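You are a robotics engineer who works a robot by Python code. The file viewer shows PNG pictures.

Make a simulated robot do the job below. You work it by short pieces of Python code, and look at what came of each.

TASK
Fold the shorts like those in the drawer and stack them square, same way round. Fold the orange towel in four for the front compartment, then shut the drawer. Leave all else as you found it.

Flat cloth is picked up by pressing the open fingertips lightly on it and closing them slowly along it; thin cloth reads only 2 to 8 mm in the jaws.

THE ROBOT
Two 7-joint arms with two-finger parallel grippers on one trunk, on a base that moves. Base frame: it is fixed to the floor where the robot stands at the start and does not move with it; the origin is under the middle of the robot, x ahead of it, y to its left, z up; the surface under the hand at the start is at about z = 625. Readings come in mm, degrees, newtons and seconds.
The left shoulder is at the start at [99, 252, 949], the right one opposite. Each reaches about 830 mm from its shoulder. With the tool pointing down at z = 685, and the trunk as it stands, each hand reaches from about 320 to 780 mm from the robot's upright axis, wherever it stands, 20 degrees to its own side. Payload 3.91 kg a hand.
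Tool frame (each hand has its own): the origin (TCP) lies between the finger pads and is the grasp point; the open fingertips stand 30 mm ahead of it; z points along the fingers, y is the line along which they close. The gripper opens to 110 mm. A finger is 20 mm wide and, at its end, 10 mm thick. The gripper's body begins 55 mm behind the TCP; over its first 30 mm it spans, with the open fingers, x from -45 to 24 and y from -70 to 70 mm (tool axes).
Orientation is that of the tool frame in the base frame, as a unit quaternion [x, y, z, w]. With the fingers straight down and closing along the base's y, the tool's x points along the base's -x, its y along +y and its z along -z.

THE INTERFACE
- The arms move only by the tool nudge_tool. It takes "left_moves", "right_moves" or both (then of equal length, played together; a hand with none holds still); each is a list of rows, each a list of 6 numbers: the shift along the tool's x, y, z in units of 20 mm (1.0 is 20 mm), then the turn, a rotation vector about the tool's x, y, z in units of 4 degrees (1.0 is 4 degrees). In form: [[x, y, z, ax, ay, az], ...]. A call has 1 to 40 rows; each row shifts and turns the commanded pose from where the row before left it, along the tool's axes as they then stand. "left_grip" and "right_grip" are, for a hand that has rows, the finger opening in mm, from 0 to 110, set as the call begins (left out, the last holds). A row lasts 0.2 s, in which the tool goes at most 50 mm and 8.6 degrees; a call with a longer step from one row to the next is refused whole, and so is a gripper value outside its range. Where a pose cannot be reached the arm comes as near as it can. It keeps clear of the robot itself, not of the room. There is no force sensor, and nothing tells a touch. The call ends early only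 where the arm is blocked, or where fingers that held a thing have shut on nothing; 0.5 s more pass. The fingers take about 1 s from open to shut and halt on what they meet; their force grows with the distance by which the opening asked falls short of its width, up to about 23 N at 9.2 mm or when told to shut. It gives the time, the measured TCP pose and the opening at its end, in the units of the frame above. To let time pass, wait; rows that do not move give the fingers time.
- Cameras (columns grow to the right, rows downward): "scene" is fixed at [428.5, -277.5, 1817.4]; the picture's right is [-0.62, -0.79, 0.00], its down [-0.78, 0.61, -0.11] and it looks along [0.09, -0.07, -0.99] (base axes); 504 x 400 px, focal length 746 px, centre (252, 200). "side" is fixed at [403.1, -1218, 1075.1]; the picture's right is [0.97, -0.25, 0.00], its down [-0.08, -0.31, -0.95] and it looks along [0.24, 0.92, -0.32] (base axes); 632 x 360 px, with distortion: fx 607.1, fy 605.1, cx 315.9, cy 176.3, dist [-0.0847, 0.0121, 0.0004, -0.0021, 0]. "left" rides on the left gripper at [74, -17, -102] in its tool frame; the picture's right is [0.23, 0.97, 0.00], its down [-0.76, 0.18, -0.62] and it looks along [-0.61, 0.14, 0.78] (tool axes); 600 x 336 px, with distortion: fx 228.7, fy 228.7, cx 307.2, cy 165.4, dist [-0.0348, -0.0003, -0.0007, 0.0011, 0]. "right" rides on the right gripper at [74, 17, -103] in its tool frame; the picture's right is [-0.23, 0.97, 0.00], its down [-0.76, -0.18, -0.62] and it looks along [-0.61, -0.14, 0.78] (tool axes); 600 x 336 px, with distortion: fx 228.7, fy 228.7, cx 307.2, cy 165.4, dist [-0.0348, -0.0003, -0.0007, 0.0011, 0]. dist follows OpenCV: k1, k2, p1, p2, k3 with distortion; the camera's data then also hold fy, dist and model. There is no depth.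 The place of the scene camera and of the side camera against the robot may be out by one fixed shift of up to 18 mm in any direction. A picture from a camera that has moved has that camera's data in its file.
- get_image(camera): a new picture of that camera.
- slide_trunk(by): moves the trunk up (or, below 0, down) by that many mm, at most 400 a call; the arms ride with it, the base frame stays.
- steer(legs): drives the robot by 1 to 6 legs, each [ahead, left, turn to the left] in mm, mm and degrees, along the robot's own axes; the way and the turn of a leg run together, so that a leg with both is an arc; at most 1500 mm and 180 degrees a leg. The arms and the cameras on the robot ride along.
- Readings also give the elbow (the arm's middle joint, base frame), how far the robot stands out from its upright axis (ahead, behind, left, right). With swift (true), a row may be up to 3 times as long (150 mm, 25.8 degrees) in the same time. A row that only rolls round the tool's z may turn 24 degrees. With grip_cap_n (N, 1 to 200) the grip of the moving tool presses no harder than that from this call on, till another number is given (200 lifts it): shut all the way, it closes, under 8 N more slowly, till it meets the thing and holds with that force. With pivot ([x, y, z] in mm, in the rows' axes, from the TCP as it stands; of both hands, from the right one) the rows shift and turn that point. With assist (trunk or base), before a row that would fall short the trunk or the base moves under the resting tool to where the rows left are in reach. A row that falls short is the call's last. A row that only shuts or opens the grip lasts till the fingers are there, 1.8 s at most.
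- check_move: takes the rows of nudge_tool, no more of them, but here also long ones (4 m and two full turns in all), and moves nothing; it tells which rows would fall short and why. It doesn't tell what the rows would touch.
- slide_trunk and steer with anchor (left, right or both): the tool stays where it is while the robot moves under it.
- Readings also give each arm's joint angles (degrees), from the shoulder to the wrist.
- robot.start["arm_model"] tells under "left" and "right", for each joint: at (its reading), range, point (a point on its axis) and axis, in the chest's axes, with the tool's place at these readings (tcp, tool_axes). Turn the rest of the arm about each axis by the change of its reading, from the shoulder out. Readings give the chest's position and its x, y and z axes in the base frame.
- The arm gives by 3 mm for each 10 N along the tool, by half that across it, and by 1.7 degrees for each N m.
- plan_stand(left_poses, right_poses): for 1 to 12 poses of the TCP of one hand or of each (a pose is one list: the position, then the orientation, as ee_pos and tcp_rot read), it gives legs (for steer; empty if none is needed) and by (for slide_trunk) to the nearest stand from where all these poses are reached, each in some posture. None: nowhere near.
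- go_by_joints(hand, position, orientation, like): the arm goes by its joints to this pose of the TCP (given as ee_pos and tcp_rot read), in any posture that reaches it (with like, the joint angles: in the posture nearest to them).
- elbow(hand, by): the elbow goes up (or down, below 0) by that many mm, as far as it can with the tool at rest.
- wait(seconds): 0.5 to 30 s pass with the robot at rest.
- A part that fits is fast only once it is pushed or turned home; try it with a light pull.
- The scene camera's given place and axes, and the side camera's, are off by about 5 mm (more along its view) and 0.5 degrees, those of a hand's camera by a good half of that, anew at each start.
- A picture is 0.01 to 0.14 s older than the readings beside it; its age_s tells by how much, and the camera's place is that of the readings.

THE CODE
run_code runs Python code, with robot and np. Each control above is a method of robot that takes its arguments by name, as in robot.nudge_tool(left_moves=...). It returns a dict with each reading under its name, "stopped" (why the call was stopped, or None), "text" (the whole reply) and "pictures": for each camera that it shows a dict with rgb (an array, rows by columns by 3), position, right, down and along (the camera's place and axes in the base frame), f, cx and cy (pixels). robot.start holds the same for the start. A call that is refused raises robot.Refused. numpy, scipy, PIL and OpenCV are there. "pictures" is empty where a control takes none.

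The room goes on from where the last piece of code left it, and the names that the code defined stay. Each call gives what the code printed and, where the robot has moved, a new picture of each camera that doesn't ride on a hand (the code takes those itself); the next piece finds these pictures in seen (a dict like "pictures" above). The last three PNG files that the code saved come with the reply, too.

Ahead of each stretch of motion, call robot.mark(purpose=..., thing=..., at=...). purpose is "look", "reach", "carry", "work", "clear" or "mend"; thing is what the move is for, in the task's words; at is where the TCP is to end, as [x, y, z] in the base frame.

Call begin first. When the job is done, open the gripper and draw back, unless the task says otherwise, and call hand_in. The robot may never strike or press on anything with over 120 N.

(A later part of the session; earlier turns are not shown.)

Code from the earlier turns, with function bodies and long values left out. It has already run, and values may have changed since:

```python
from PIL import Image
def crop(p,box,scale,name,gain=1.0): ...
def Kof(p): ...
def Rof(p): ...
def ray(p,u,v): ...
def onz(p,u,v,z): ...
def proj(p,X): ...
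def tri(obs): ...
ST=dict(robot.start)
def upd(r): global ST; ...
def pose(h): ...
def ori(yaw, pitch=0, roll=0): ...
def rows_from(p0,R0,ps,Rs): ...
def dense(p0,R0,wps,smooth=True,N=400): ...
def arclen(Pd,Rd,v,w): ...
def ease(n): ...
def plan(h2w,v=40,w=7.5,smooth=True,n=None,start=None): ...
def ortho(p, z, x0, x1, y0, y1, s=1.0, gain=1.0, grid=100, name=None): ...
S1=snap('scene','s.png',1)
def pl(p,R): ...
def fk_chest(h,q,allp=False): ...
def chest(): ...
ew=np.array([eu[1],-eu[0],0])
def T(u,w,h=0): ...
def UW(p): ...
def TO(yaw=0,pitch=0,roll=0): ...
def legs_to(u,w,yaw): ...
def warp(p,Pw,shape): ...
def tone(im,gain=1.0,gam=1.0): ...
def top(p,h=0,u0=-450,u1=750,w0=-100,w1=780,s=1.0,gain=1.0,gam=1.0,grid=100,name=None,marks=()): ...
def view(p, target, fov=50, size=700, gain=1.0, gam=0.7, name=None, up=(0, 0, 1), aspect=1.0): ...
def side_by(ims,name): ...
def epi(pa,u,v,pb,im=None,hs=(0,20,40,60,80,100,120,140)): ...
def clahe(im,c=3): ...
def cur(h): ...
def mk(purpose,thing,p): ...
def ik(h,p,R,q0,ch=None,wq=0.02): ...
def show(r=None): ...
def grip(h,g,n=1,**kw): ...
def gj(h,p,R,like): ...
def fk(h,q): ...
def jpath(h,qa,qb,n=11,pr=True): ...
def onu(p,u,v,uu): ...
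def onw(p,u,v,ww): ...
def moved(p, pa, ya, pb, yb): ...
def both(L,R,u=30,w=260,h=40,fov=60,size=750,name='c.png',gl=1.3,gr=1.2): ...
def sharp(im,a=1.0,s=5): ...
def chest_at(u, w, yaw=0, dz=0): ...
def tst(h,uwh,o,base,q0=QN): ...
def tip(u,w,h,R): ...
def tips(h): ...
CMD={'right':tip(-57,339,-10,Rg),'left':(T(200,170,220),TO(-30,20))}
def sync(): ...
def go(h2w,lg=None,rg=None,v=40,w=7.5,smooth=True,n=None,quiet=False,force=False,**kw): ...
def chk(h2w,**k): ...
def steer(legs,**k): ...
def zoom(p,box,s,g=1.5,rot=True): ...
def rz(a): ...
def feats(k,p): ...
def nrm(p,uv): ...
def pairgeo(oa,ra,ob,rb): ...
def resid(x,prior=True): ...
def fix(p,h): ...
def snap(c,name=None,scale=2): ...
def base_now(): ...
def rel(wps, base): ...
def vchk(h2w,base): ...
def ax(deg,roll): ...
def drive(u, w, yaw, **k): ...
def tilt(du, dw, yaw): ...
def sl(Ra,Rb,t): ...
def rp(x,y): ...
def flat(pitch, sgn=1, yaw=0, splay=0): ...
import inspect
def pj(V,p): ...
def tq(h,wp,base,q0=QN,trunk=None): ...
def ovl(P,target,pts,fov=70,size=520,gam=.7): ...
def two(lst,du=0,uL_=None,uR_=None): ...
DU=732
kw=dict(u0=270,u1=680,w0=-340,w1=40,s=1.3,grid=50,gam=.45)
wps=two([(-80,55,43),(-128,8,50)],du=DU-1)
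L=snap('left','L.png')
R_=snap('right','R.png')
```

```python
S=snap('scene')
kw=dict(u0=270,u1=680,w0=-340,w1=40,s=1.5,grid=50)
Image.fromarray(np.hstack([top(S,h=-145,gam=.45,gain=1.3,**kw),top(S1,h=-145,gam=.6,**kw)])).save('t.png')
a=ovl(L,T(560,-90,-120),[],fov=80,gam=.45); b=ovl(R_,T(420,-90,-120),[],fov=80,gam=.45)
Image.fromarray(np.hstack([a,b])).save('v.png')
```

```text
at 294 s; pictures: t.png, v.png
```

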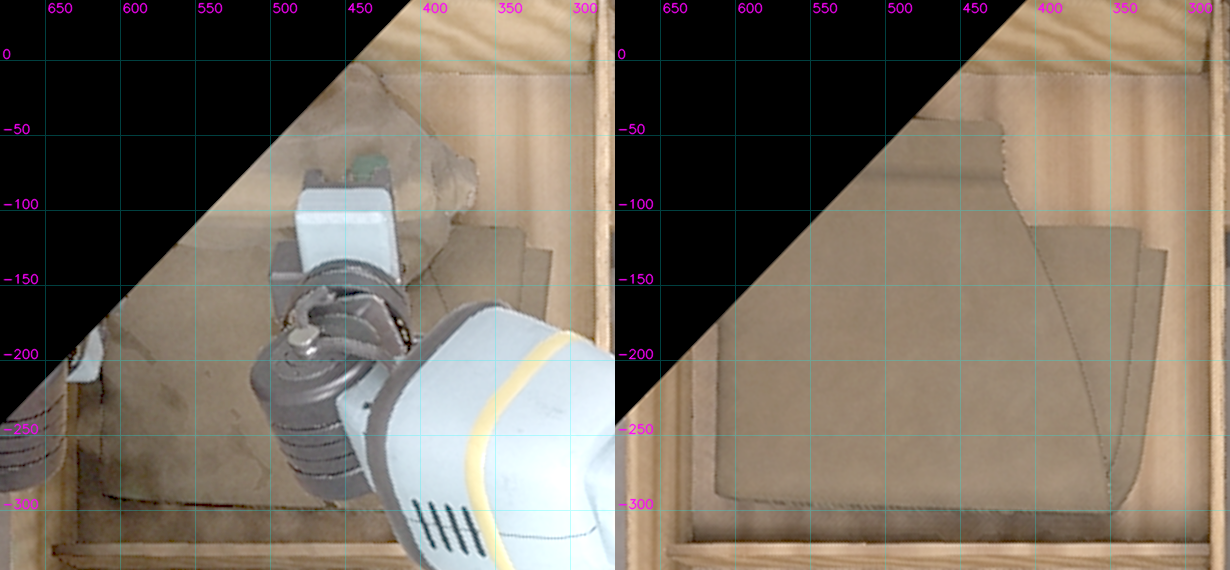

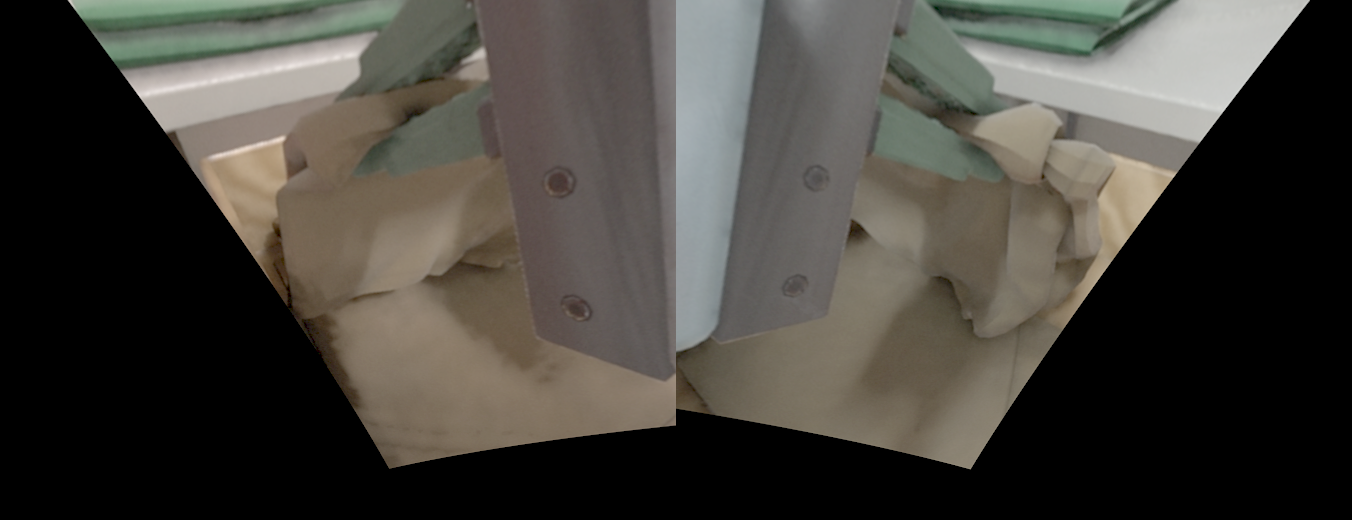

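```python
wps=two([(-182,-33,47),(-230,-74,39),(-260,-110,31)],du=DU-1)
chk(wps,v=18)
go(wps,v=18)
L=snap('left'); R_=snap('right'); Sd=snap('side','Sd.png'); S=snap('scene')
Image.fromarray(np.hstack([top(S,h=-140,gam=.45,gain=1.3,**kw),top(S1,h=-150,gam=.6,**kw)])).save('t.png')
a=ovl(L,T(540,-200,-140),[],fov=100,gam=.45); b=ovl(R_,T(440,-200,-140),[],fov=100,gam=.45)
Image.fromarray(np.hstack([a,b])).save('v.png')
```

```text
11 rows: every row is in reach
left uwh [ 577.7 -275.4  -87.1] z [0.0, 0.52, -0.86] y [-0.0, 0.86, 0.52] grip 9.8 q [102.0, 18.0, -121.0, 94.0, 36.0, -60.0, 15.0] elb [ 826.6 -420.6  251.1]
right uwh [ 405.5 -276.4  -84.3] z [-0.0, 0.52, -0.86] y [-0.0, -0.86, -0.52] grip 8.0 q [104.0, 19.0, -122.0, 95.0, 35.0, -58.0, 14.0] elb [ 161.2 -428.9  258. ]
t 296.4 base [ 506.2 -796.4] -0.8 trunk [-408.0, 106.0] stopped None
off cmd {'left': [-0.3, 0.0, 0.2], 'right': [0.5, -1.0, -0.0]}
at 297 s; pictures: scene, side, Sd.png, t.png, v.png
```

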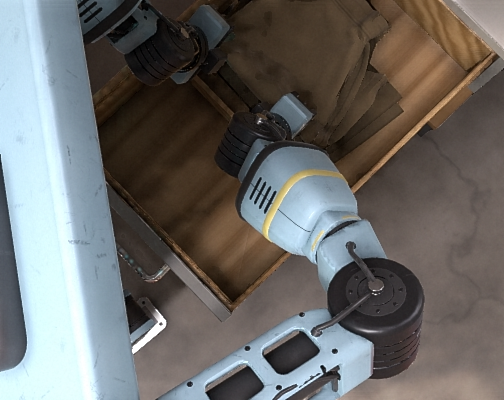

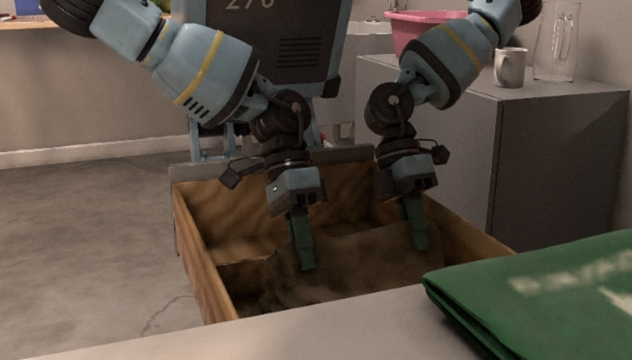

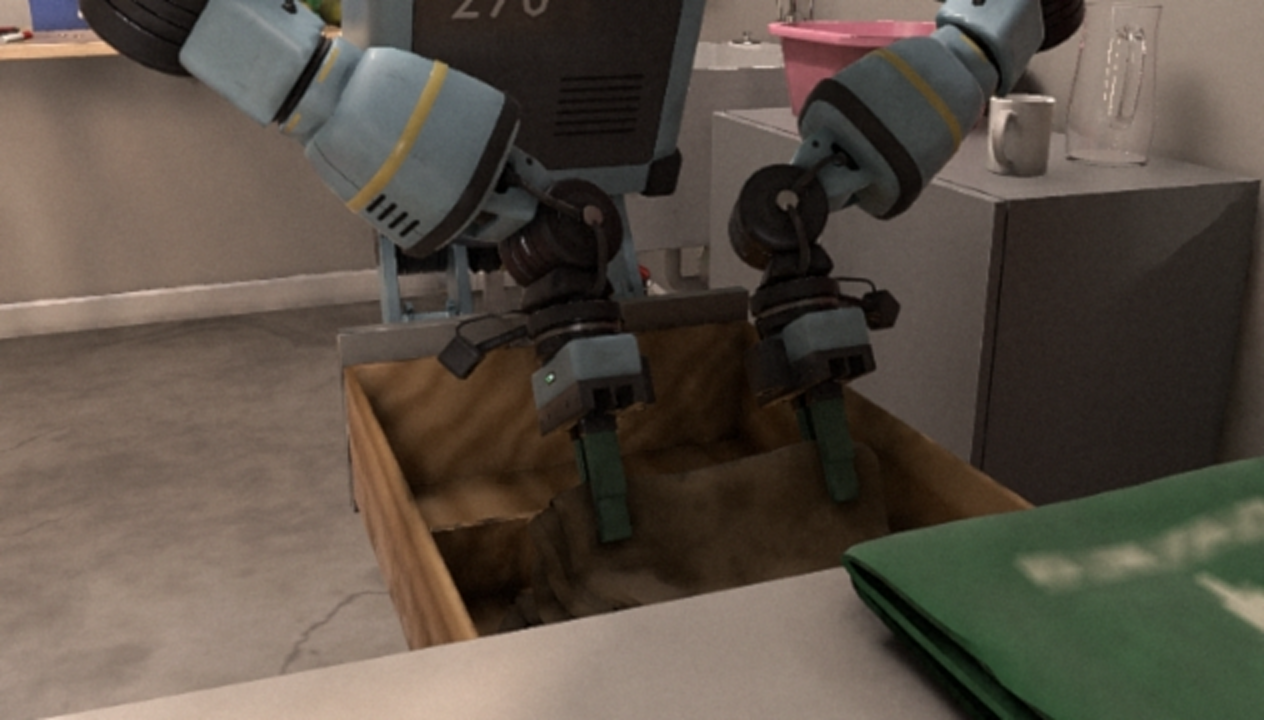

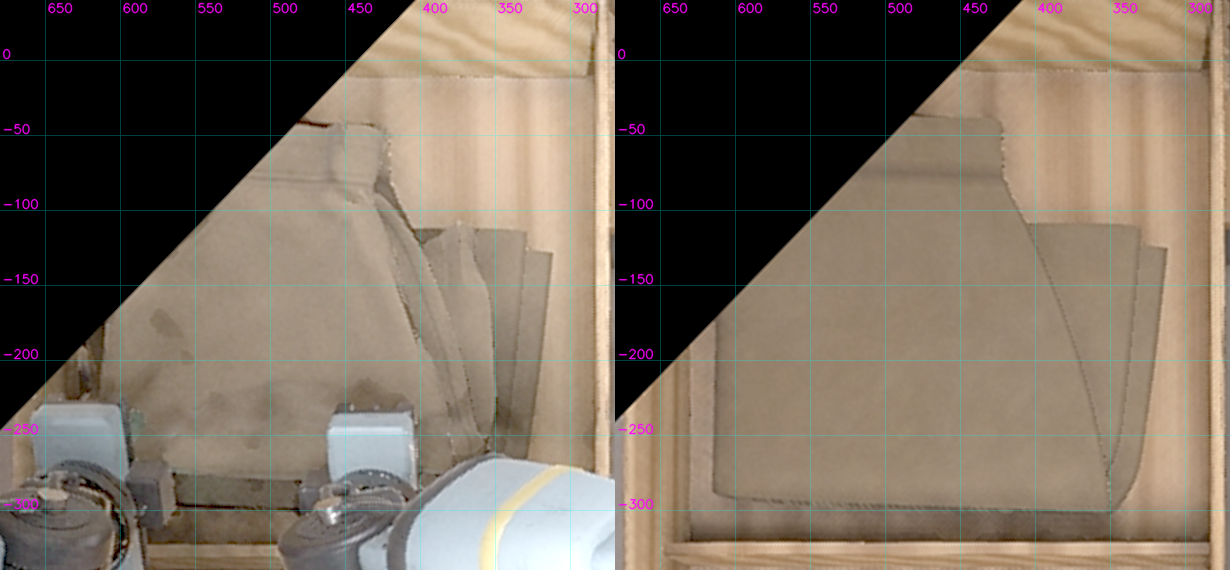

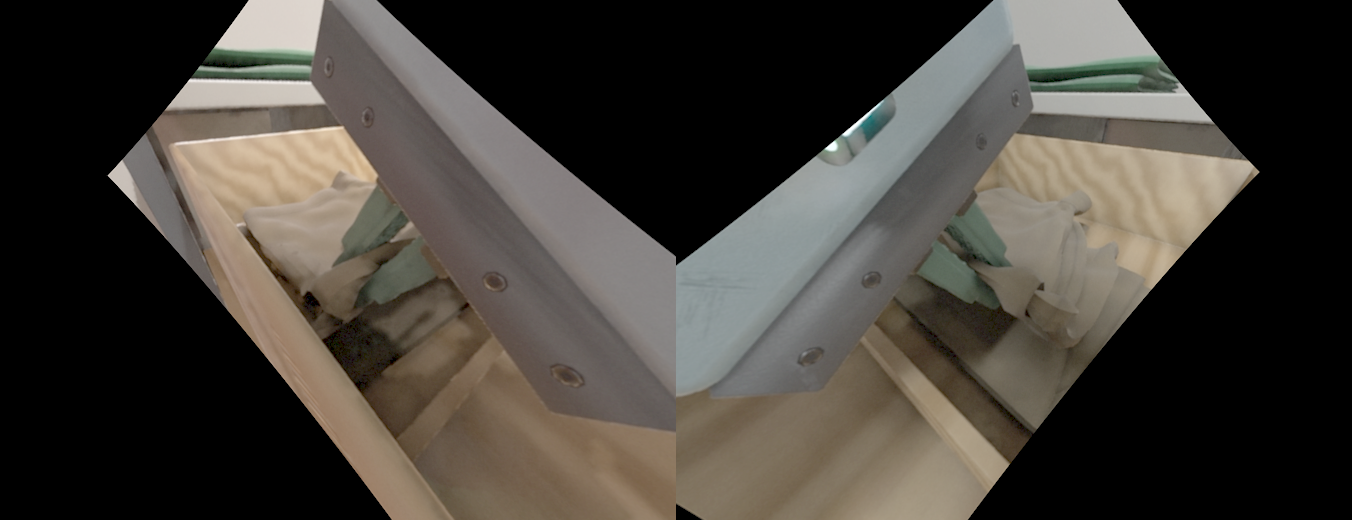

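```python
go(two([(-262,-121,34)],du=DU-7),v=12,quiet=True)
wps=two([(-285,-108,36),(-308,-85,36),(-345,-10,32),(-380,90,25)],du=DU-7)
chk(wps,v=26)
mk('clear','shorts',wps['right'][-1][0])
grip(['left','right'],32)
go(wps,v=26)
L=snap('left','L.png'); R_=snap('right','R.png'); S=snap('scene')
Image.fromarray(np.hstack([top(P,h=-140,gam=.45,gain=1.2,**kw) for P in (L,R_,S)])).save('t.png')
```

```text
12 rows: every row is in reach
grip [32.0, 32.0] None
left uwh [ 571.4 -393.5  113.9] z [-0.0, 0.42, -0.91] y [-0.0, 0.91, 0.42] grip 31.8 q [121.0, 25.0, -106.0, 131.0, 60.0, -84.0, 20.0] elb [ 865.8 -419.6  362.8]
right uwh [ 398.4 -394.1  116.9] z [-0.0, 0.42, -0.91] y [-0.0, -0.91, -0.42] grip 32.0 q [125.0, 30.0, -110.0, 134.0, 60.0, -80.0, 18.0] elb [ 105.2 -440.6  377. ]
t 302.0 base [ 506.2 -796.4] -0.8 trunk [-408.0, 106.0] stopped None
off cmd {'left': [-0.6, -0.8, -0.3], 'right': [-0.6, -1.4, -0.3]}
at 302 s; pictures: scene, side, L.png, R.png, t.png
```

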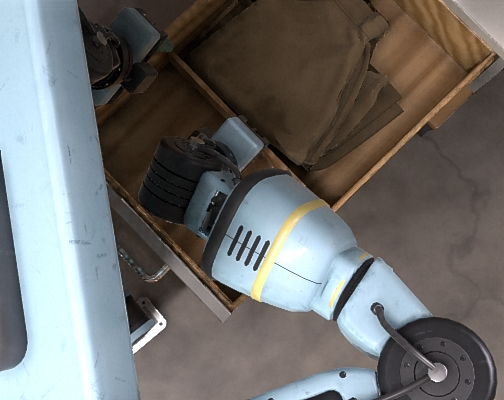

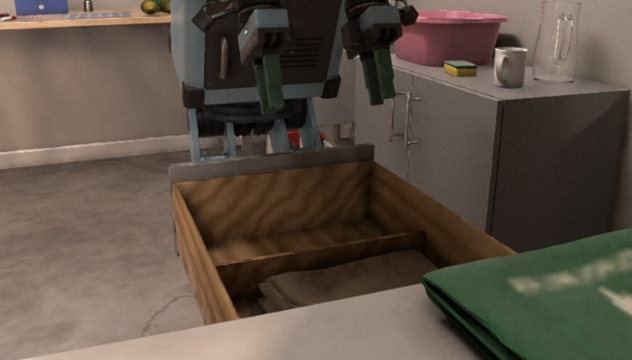

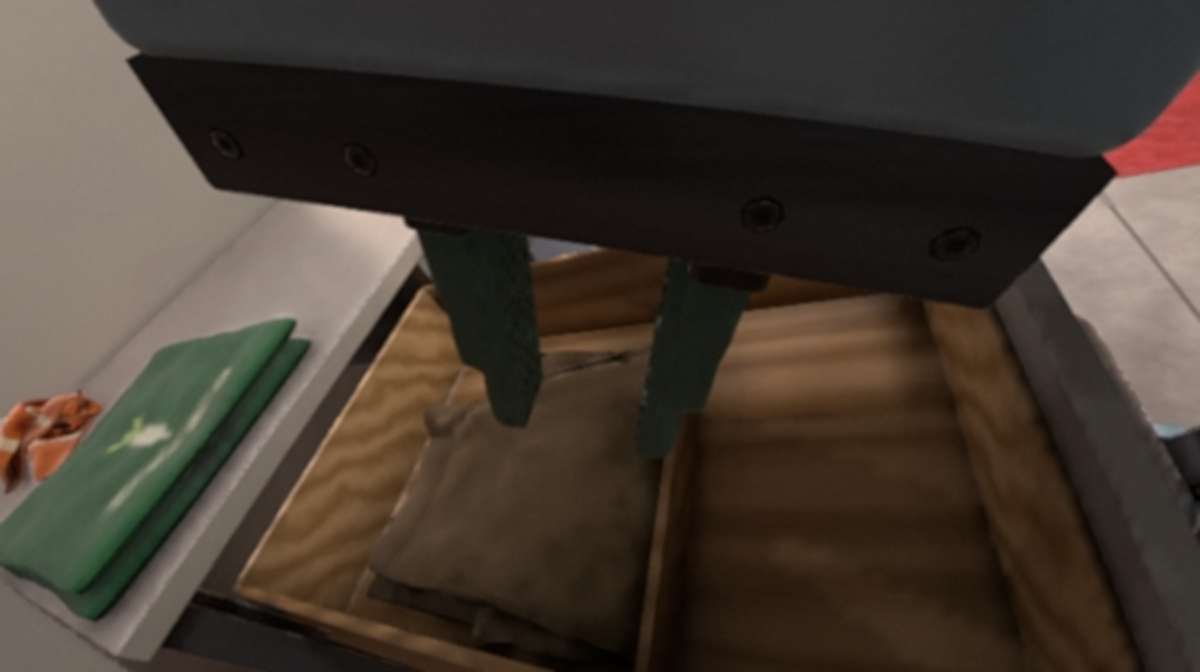

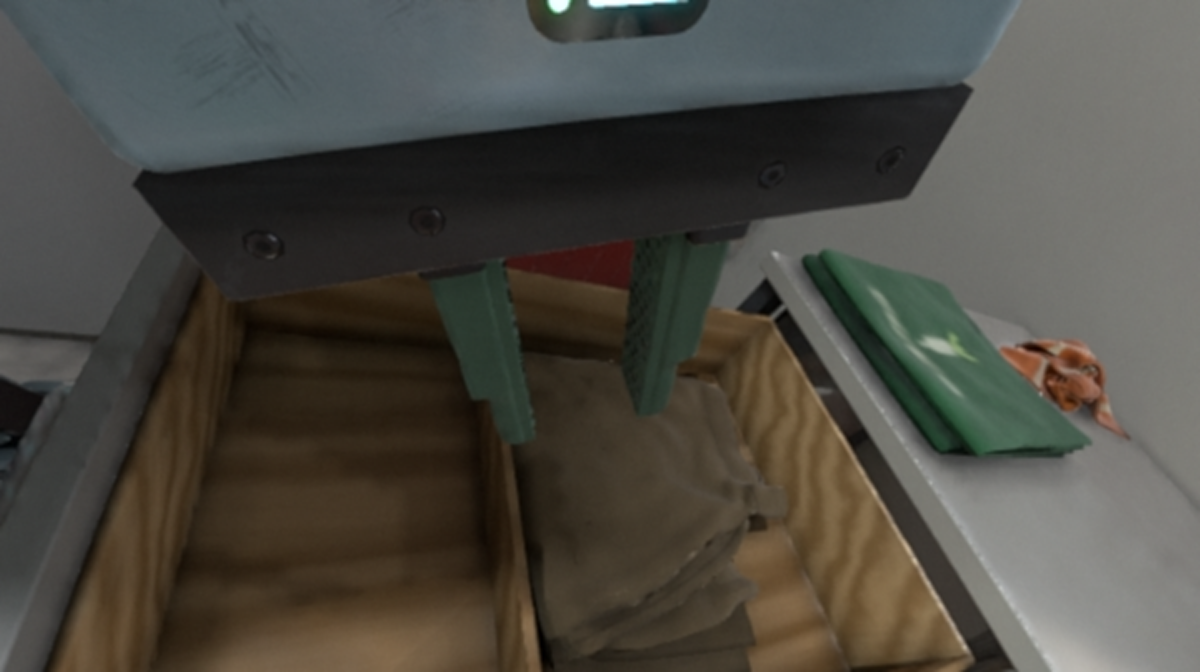

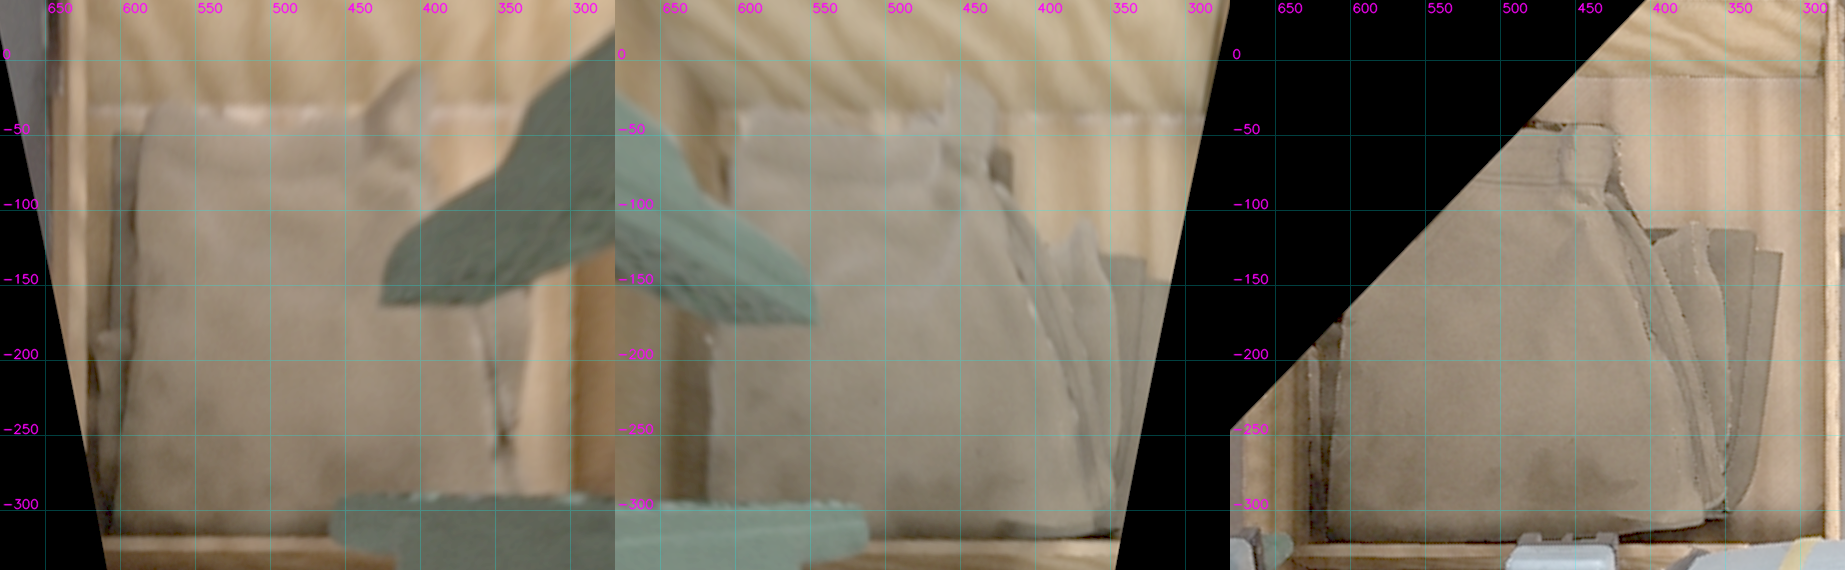

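```python
VL=view(L,T(470,-90,-135),fov=36,size=600,gam=.5,gain=1.2,aspect=1.2); VR=view(R_,T(470,-90,-135),fov=36,size=600,gam=.5,gain=1.2,aspect=1.2)
Image.fromarray(np.hstack([VL['rgb'],VR['rgb']])).save('v.png')
VS=view(S,T(470,-150,-135),fov=17,size=800,gam=.5,gain=1.3,up=tuple(ew),name='v2.png')
Sd=snap('side'); view(Sd,T(480,-280,-135),fov=22,size=500,aspect=2,gam=.5,gain=1.3,name='v3.png');
```

```text
at 302 s; pictures: v.png, v2.png, v3.png
```

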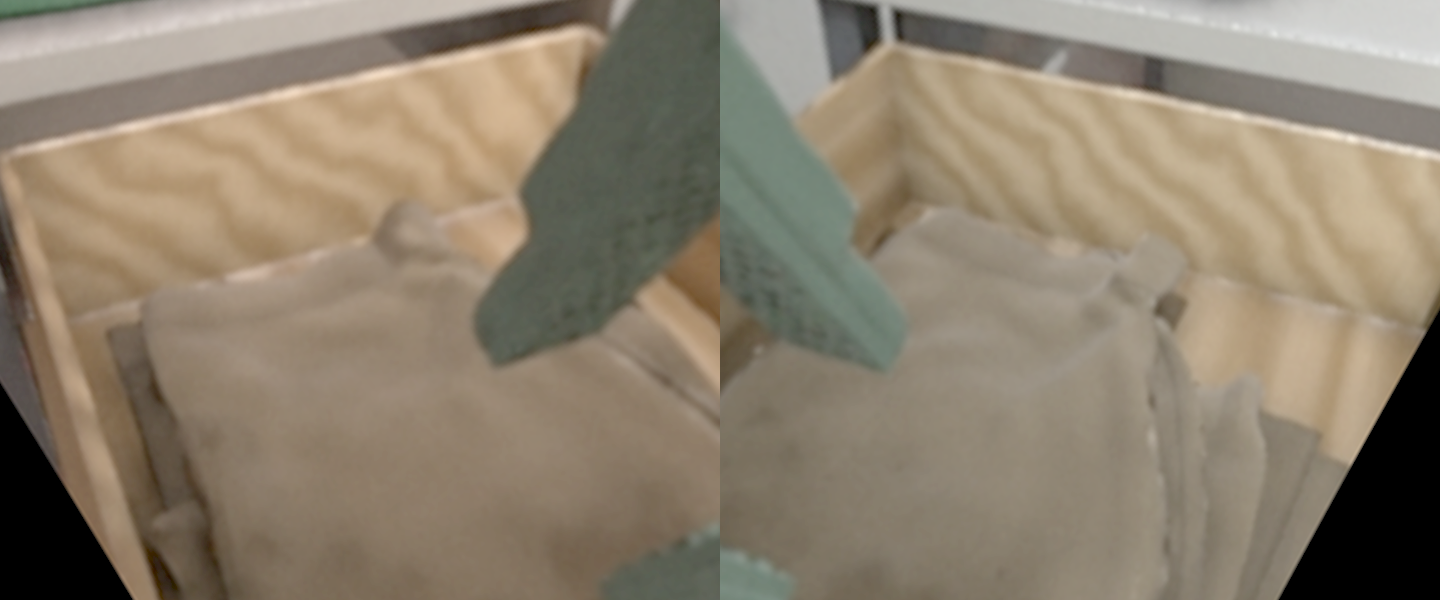

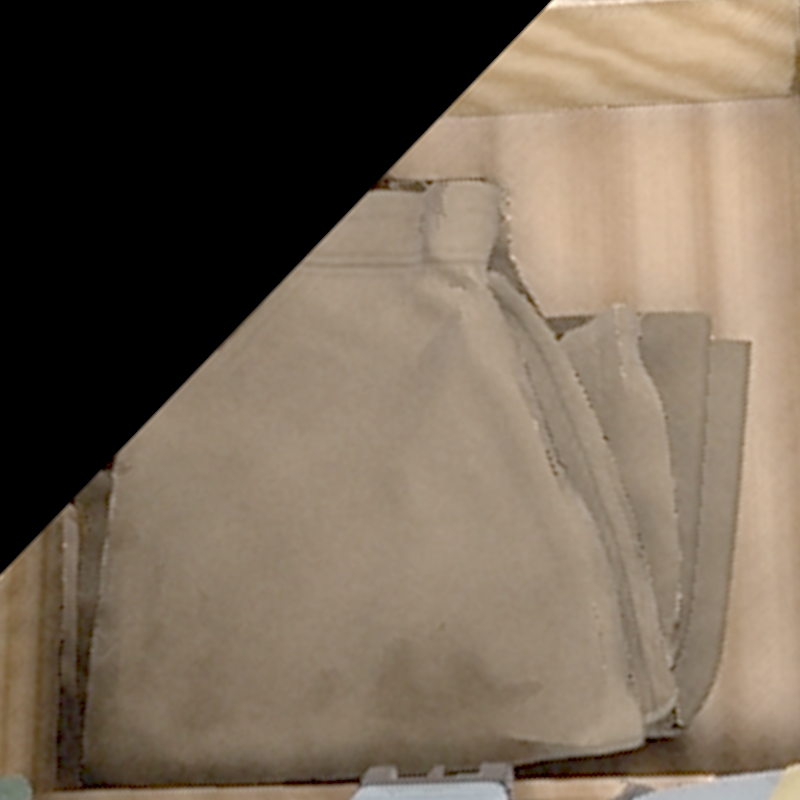

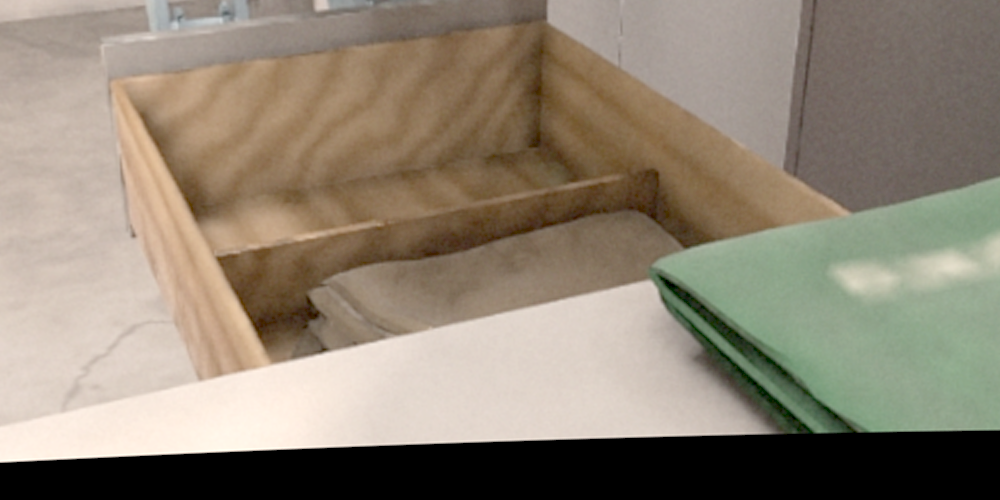

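```python
print(ST['stands out'])
for o in [(20,20,0),(20,35,0),(0,30,0)]:
    tst('left',(588,424,30),o,(105,-150,0))
for o in [(10,35,0),(10,45,0)]:
    tst('left',(460,620,25),o,(105,-150,0))
tst('left',(520,340,220),(20,10,0),(105,-150,0))
mk('reach','orange towel',T(588,424,30))
steer([[0,-330,0],[330,-70,0.8],[310,0,0]])
```

```text
[440.0, 290.0, 440.0, 460.0]
left (588, 424, 30) (20, 20, 0) (105, -150, 0) err 0.0 [93.0, 64.0, -81.0, 85.0, 67.0, -63.0, 46.0] [643.0, 73.0, 279.0]
left (588, 424, 30) (20, 35, 0) (105, -150, 0) err 0.0 [88.0, 69.0, -80.0, 94.0, 47.0, -53.0, 61.0] [656.0, 46.0, 275.0]
left (588, 424, 30) (0, 30, 0) (105, -150, 0) err 0.0 [90.0, 70.0, -81.0, 89.0, 68.0, -46.0, 27.0] [659.0, 42.0, 283.0]
left (460, 620, 25) (10, 35, 0) (105, -150, 0) err 0.0 [99.0, 25.0, -85.0, 36.0, 65.0, -45.0, 30.0] [470.0, 214.0, 254.0]
left (460, 620, 25) (10, 45, 0) (105, -150, 0) err 0.0 [96.0, 31.0, -84.0, 48.0, 48.0, -39.0, 47.0] [500.0, 197.0, 242.0]
left (520, 340, 220) (20, 10, 0) (105, -150, 0) err 0.0 [110.0, 71.0, -72.0, 107.0, 84.0, -97.0, 55.0] [661.0, 50.0, 337.0]
left uwh [ 190.9 -136.2  113.6] z [0.0, 0.42, -0.91] y [0.01, 0.91, 0.42] grip 31.8 q [121.0, 26.0, -106.0, 131.0, 60.0, -84.0, 20.0] elb [ 485.4 -166.8  362.7]
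right uwh [  17.2 -135.1  116.3] z [0.01, 0.42, -0.91] y [-0.02, -0.91, -0.42] grip 32.0 q [125.0, 30.0, -110.0, 134.0, 60.0, -80.0, 18.0] elb [-276.5 -178.   377. ]
t 315.2 base [ 115.9 -540. ] 0.0 trunk [-408.0, 107.0] stopped stopped in leg 2: the robot was blocked; the commanded pose is now the measured one
at 315 s; pictures: scene, side
```

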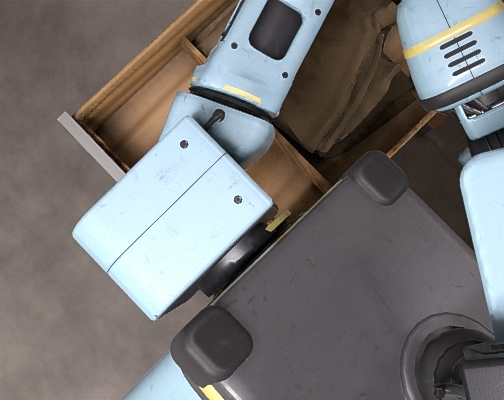

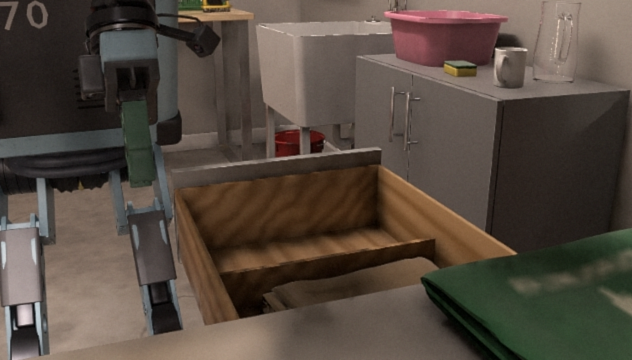

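```python
print(ST.get('text','')[:1500])
Sd=snap('side','Sd.png'); S=snap('scene')
for nm,(x,y) in dict(panelL=(173,171),panelR=(380,149)).items():
    print(nm,[np.round(onw(Sd,x,y,w)).tolist() for w in (-552,-525,-500)])
Image.fromarray(np.hstack([top(P,h=-38,u0=230,u1=720,w0=-650,w1=50,s=1.0,grid=50,gam=.6) for P in (S,S1)])).save('t.png')
view(Sd,T(220,-540,-100),fov=25,size=800,gam=.6,name='v.png');
```

```text
time: 315.2
left_ee_pos: [376.2, -640.2, 916.6]
left_tcp_rot: [0.975, 0.055, 0.012, 0.215]
left_grip_width: 31.8
left_joint angles: [121.4, 25.5, -106.5, 130.8, 60.3, -83.9, 20.2]
left_elbow: [666.1, -580.0, 1165.7]
right_ee_pos: [203.5, -658.8, 919.3]
right_tcp_rot: [-0.058, 0.975, -0.216, 0.012]
right_grip_width: 32.0
right_joint angles: [124.6, 29.8, -109.6, 133.5, 60.1, -80.5, 17.8]
right_elbow: [-93.1, -645.9, 1180.0]
trunk travel left (down, up): [-408.0, 107.0]
robot x, y, heading: [260.7, -246.1, -84.2]
stands out: [440.0, 290.0, 440.0, 460.0]
chest position: [264.8, -289.1, 1153.5]
chest axes: [[0.0916, -0.8936, -0.4394], [0.9948, 0.1019, 0.0001], [0.0447, -0.4371, 0.8983]]
stopped in leg 2: the robot was blocked; the commanded pose is now the measured one
panelL [[272.0, -552.0, -49.0], [269.0, -525.0, -40.0], [266.0, -500.0, -32.0]]
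panelR [[659.0, -552.0, -49.0], [646.0, -525.0, -41.0], [633.0, -500.0, -32.0]]
at 315 s; pictures: Sd.png, t.png, v.png
```

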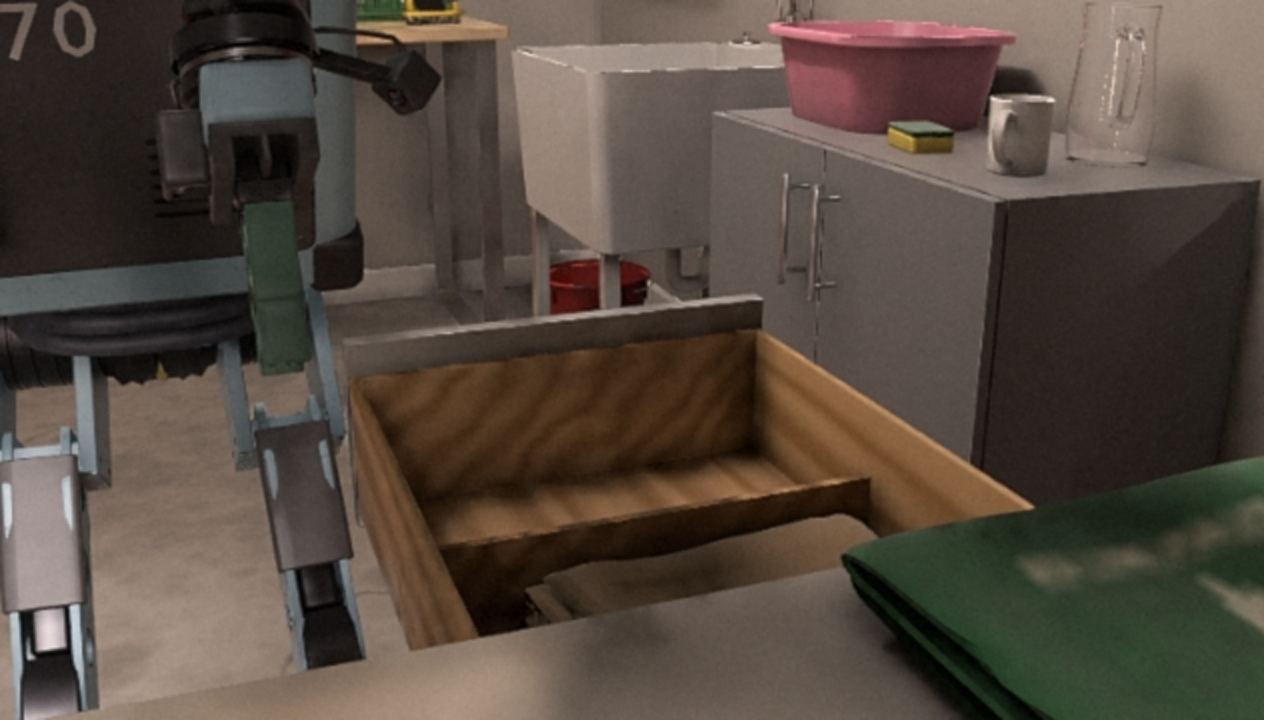

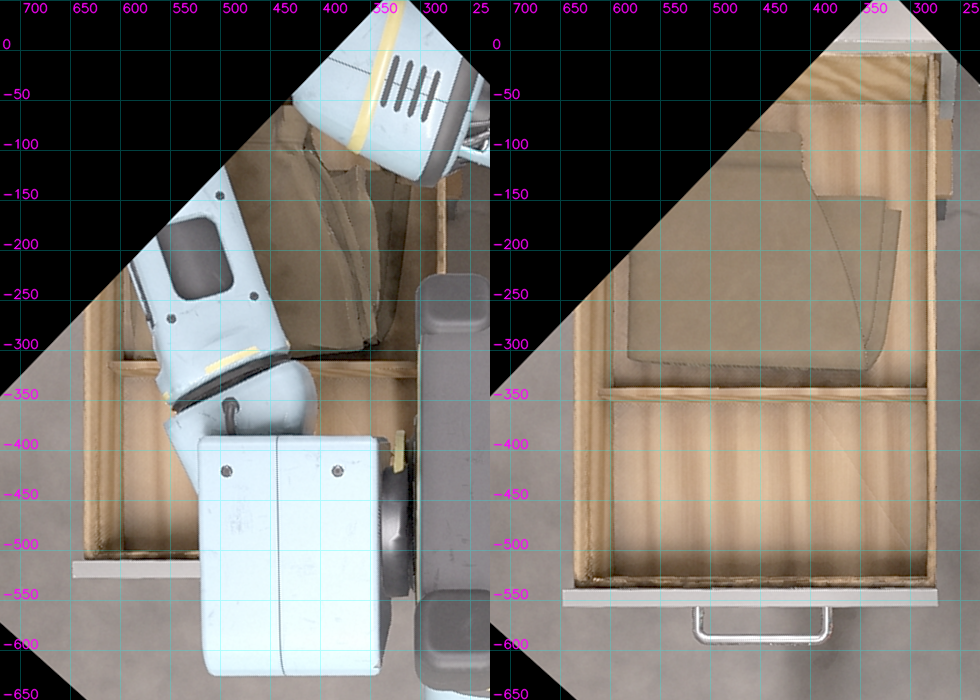

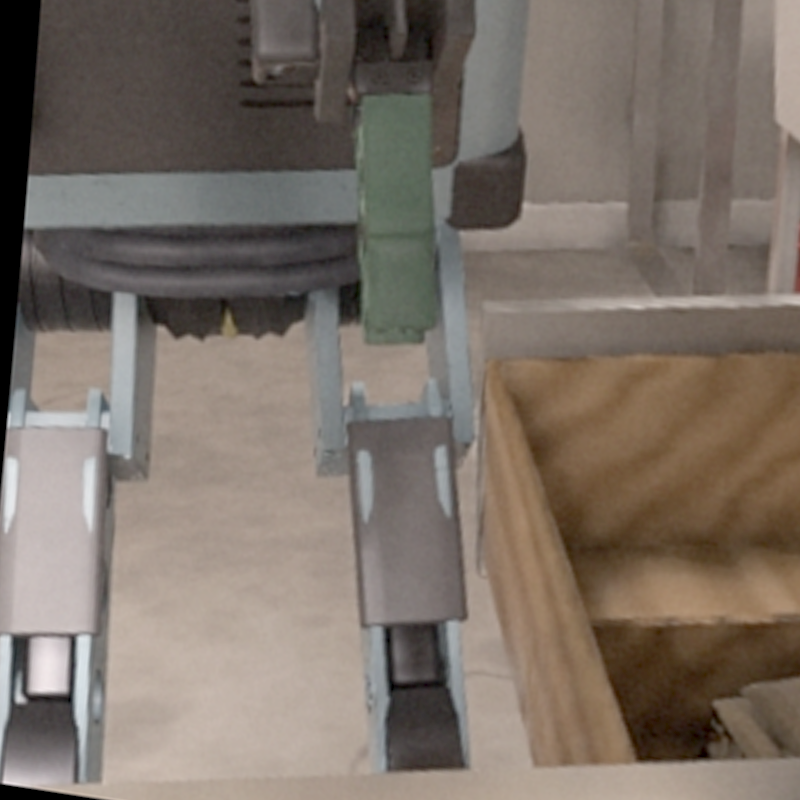

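```python
mk('mend','orange towel',T(588,424,30))
steer([[10,-38,0],[370,0,0]])
L=snap('left','L.png'); R_=snap('right','R.png')
```

```text
left uwh [157.8 227.8 114.2] z [0.01, 0.42, -0.91] y [0.02, 0.91, 0.42] grip 31.8 q [121.0, 26.0, -106.0, 131.0, 60.0, -84.0, 20.0] elb [451.6 195.6 363. ]
right uwh [-16.  229.8 116.6] z [0.01, 0.42, -0.91] y [-0.02, -0.91, -0.42] grip 32.0 q [125.0, 30.0, -110.0, 134.0, 60.0, -80.0, 18.0] elb [-310.9  189.7  377.1]
t 322.4 base [  79.3 -180.2] 0.5 trunk [-408.0, 107.0] stopped stopped in leg 2: the robot was blocked (the scanner: something stands in the base's way); the commanded pose is now the measured one
at 322 s; pictures: scene, side, L.png, R.png
```

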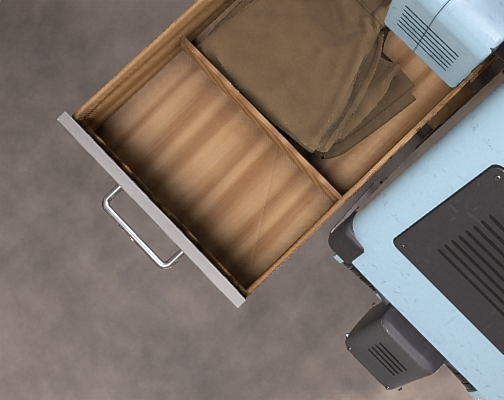

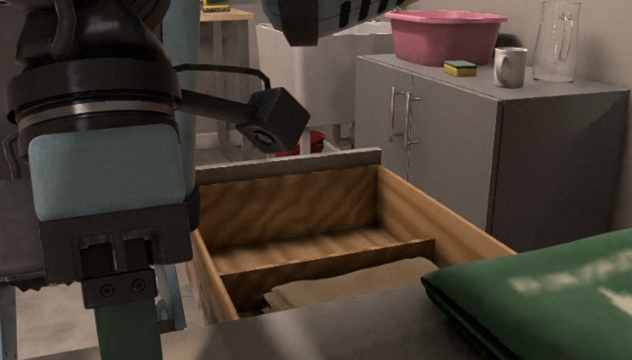

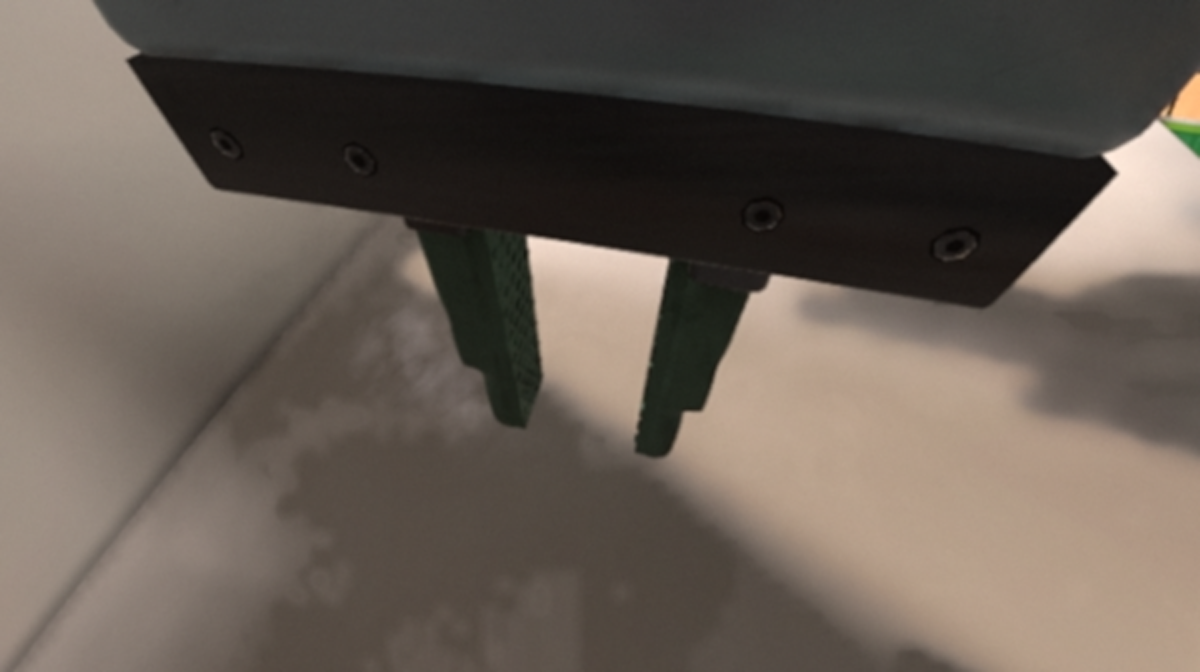

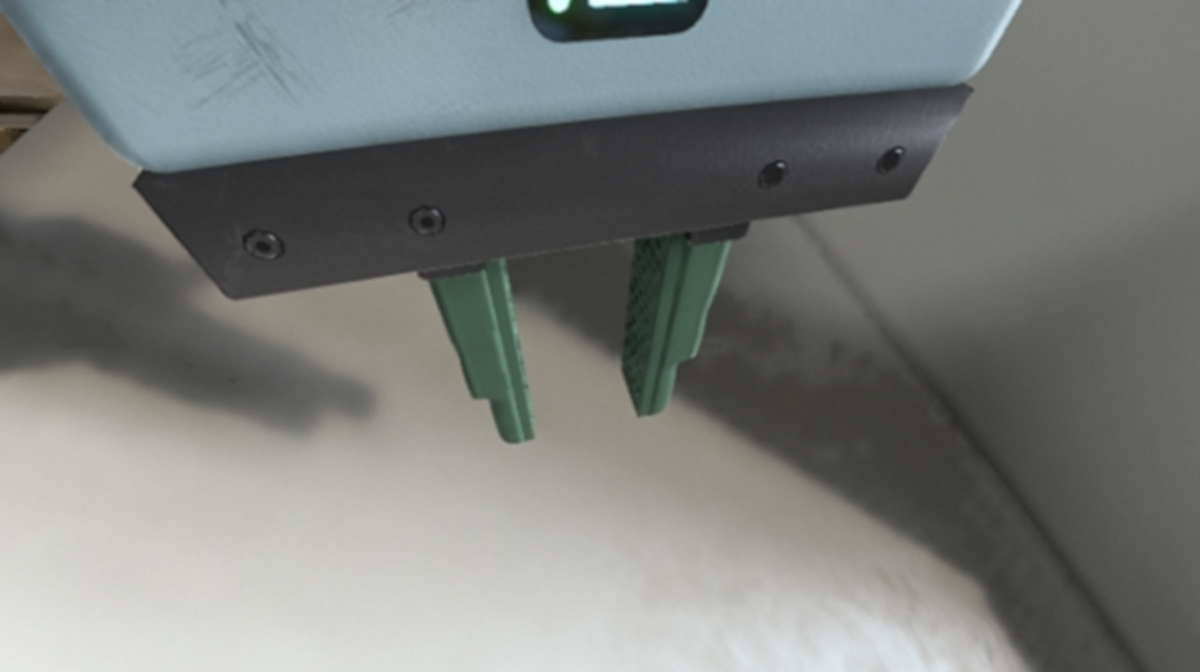

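```python
b=base_now()
for p,o in [((588,424,30),(20,20,0)),((588,440,30),(20,5,0)),((460,620,25),(10,40,0)),((510,420,230),(20,12,0))]:
    tst('left',p,o,b)
mk('reach','orange towel',T(588,430,30))
wps={'left':[tip(300,300,150,sl(CMD['left'][1],TO(20,12),.45)),tip(505,425,185,TO(20,12))]}
chk(wps)
go(wps,lg=60)
L=snap('left','L.png')
top(L,h=10,u0=380,u1=760,w0=350,w1=790,s=2.2,grid=50,name='t.png',gam=.7)
```

```text
left (588, 424, 30) (20, 20, 0) (np.float64(79.31710348827328), np.float64(-180.20703952462713), 0.5) err 0.0 [95.0, 59.0, -80.0, 72.0, 70.0, -62.0, 37.0] [603.0, 64.0, 274.0]
left (588, 440, 30) (20, 5, 0) (np.float64(79.31710348827328), np.float64(-180.20703952462713), 0.5) err 0.0 [99.0, 46.0, -79.0, 47.0, 81.0, -76.0, 20.0] [552.0, 122.0, 272.0]
left (460, 620, 25) (10, 40, 0) (np.float64(79.31710348827328), np.float64(-180.20703952462713), 0.5) err 8.0 [100.0, 14.0, -81.0, 11.0, 75.0, -35.0, 10.0] [387.0, 197.0, 252.0]
left (510, 420, 230) (20, 12, 0) (np.float64(79.31710348827328), np.float64(-180.20703952462713), 0.5) err 0.0 [115.0, 54.0, -75.0, 78.0, 78.0, -95.0, 42.0] [587.0, 96.0, 345.0]
16 rows: every row is in reach
left uwh [502.7 418.9 214.2] z [0.07, 0.19, -0.98] y [0.94, -0.34, -0.0] grip 59.8 q [125.0, 56.0, -94.0, 81.0, 87.0, -86.0, 45.0] elb [591.8  92.2 373.9]
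right uwh [-15.9 229.8 116.5] z [0.01, 0.42, -0.91] y [-0.02, -0.91, -0.42] grip 32.0 q [125.0, 30.0, -110.0, 134.0, 60.0, -80.0, 18.0] elb [-310.9  189.7  377.1]
t 326.1 base [  79.3 -180.2] 0.5 trunk [-408.0, 107.0] stopped None
off cmd {'left': [-0.1, -0.2, -0.1]}
at 326 s; pictures: scene, side, L.png, t.png
```

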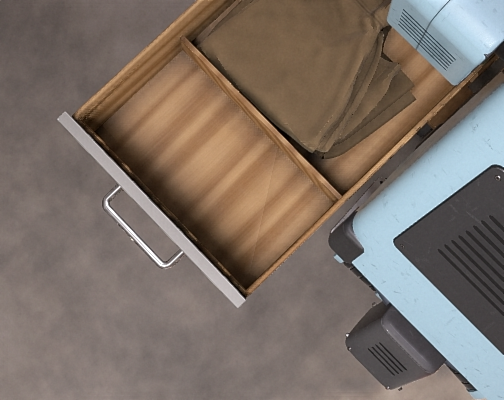

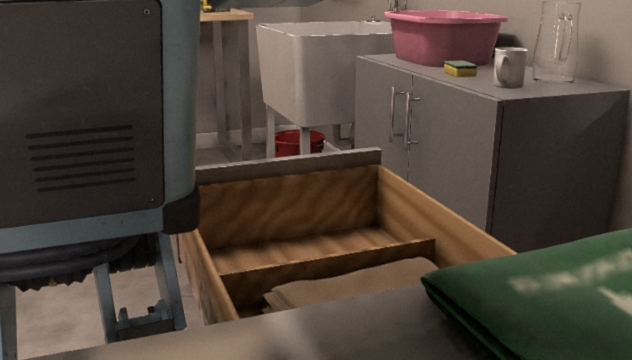

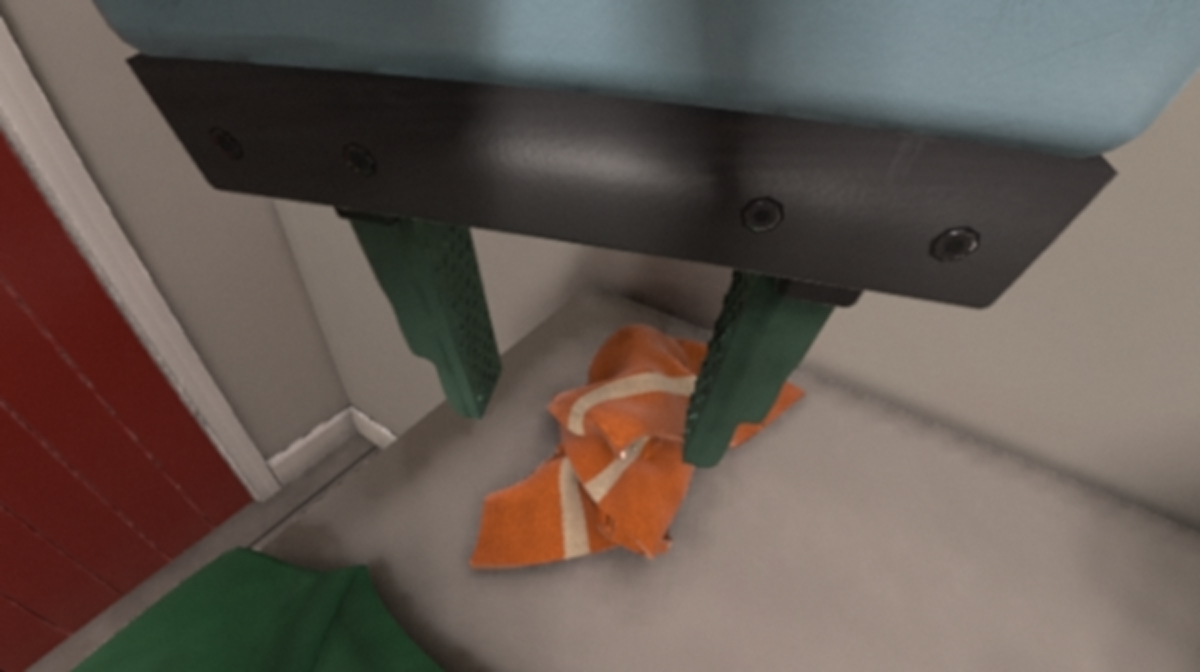

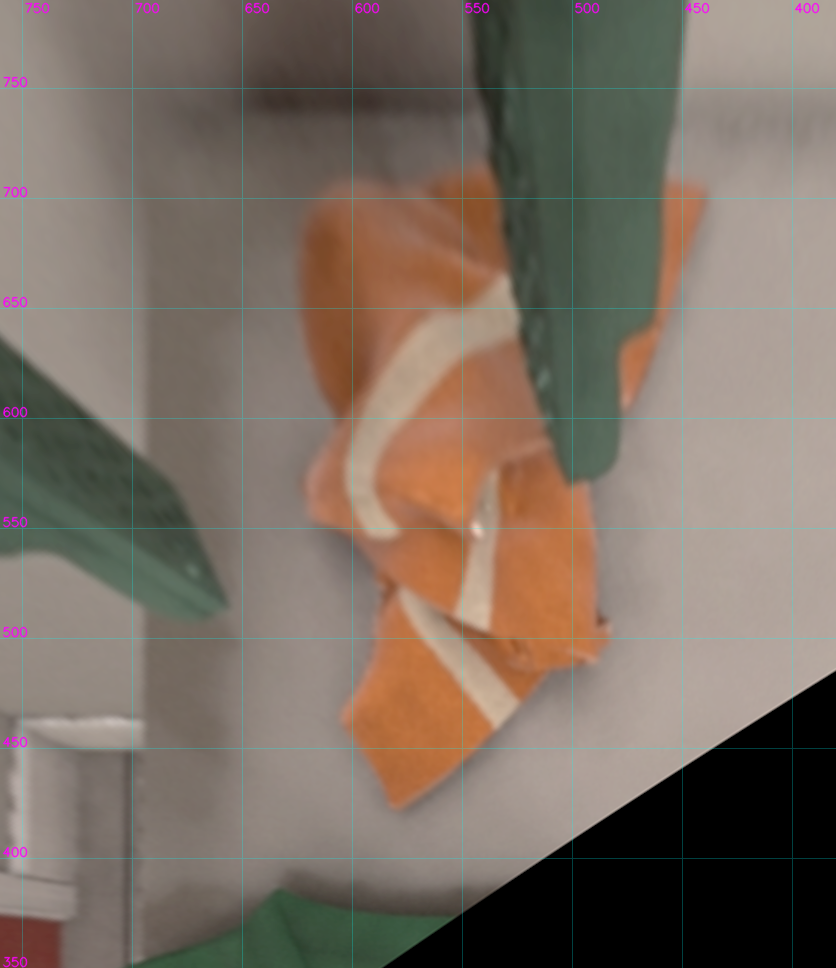

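```python
L1=L
V=view(L,T(545,540,15),fov=42,size=900,gam=.75,gain=1.1,aspect=1.15)
Image.fromarray(sharp(V['rgb']) if 'sharp' in globals() else V['rgb']).save('v.png'); print(UW(np.array(L['position'])))
```

```text
[463.2 345.6 298.4]
at 326 s; pictures: v.png
```

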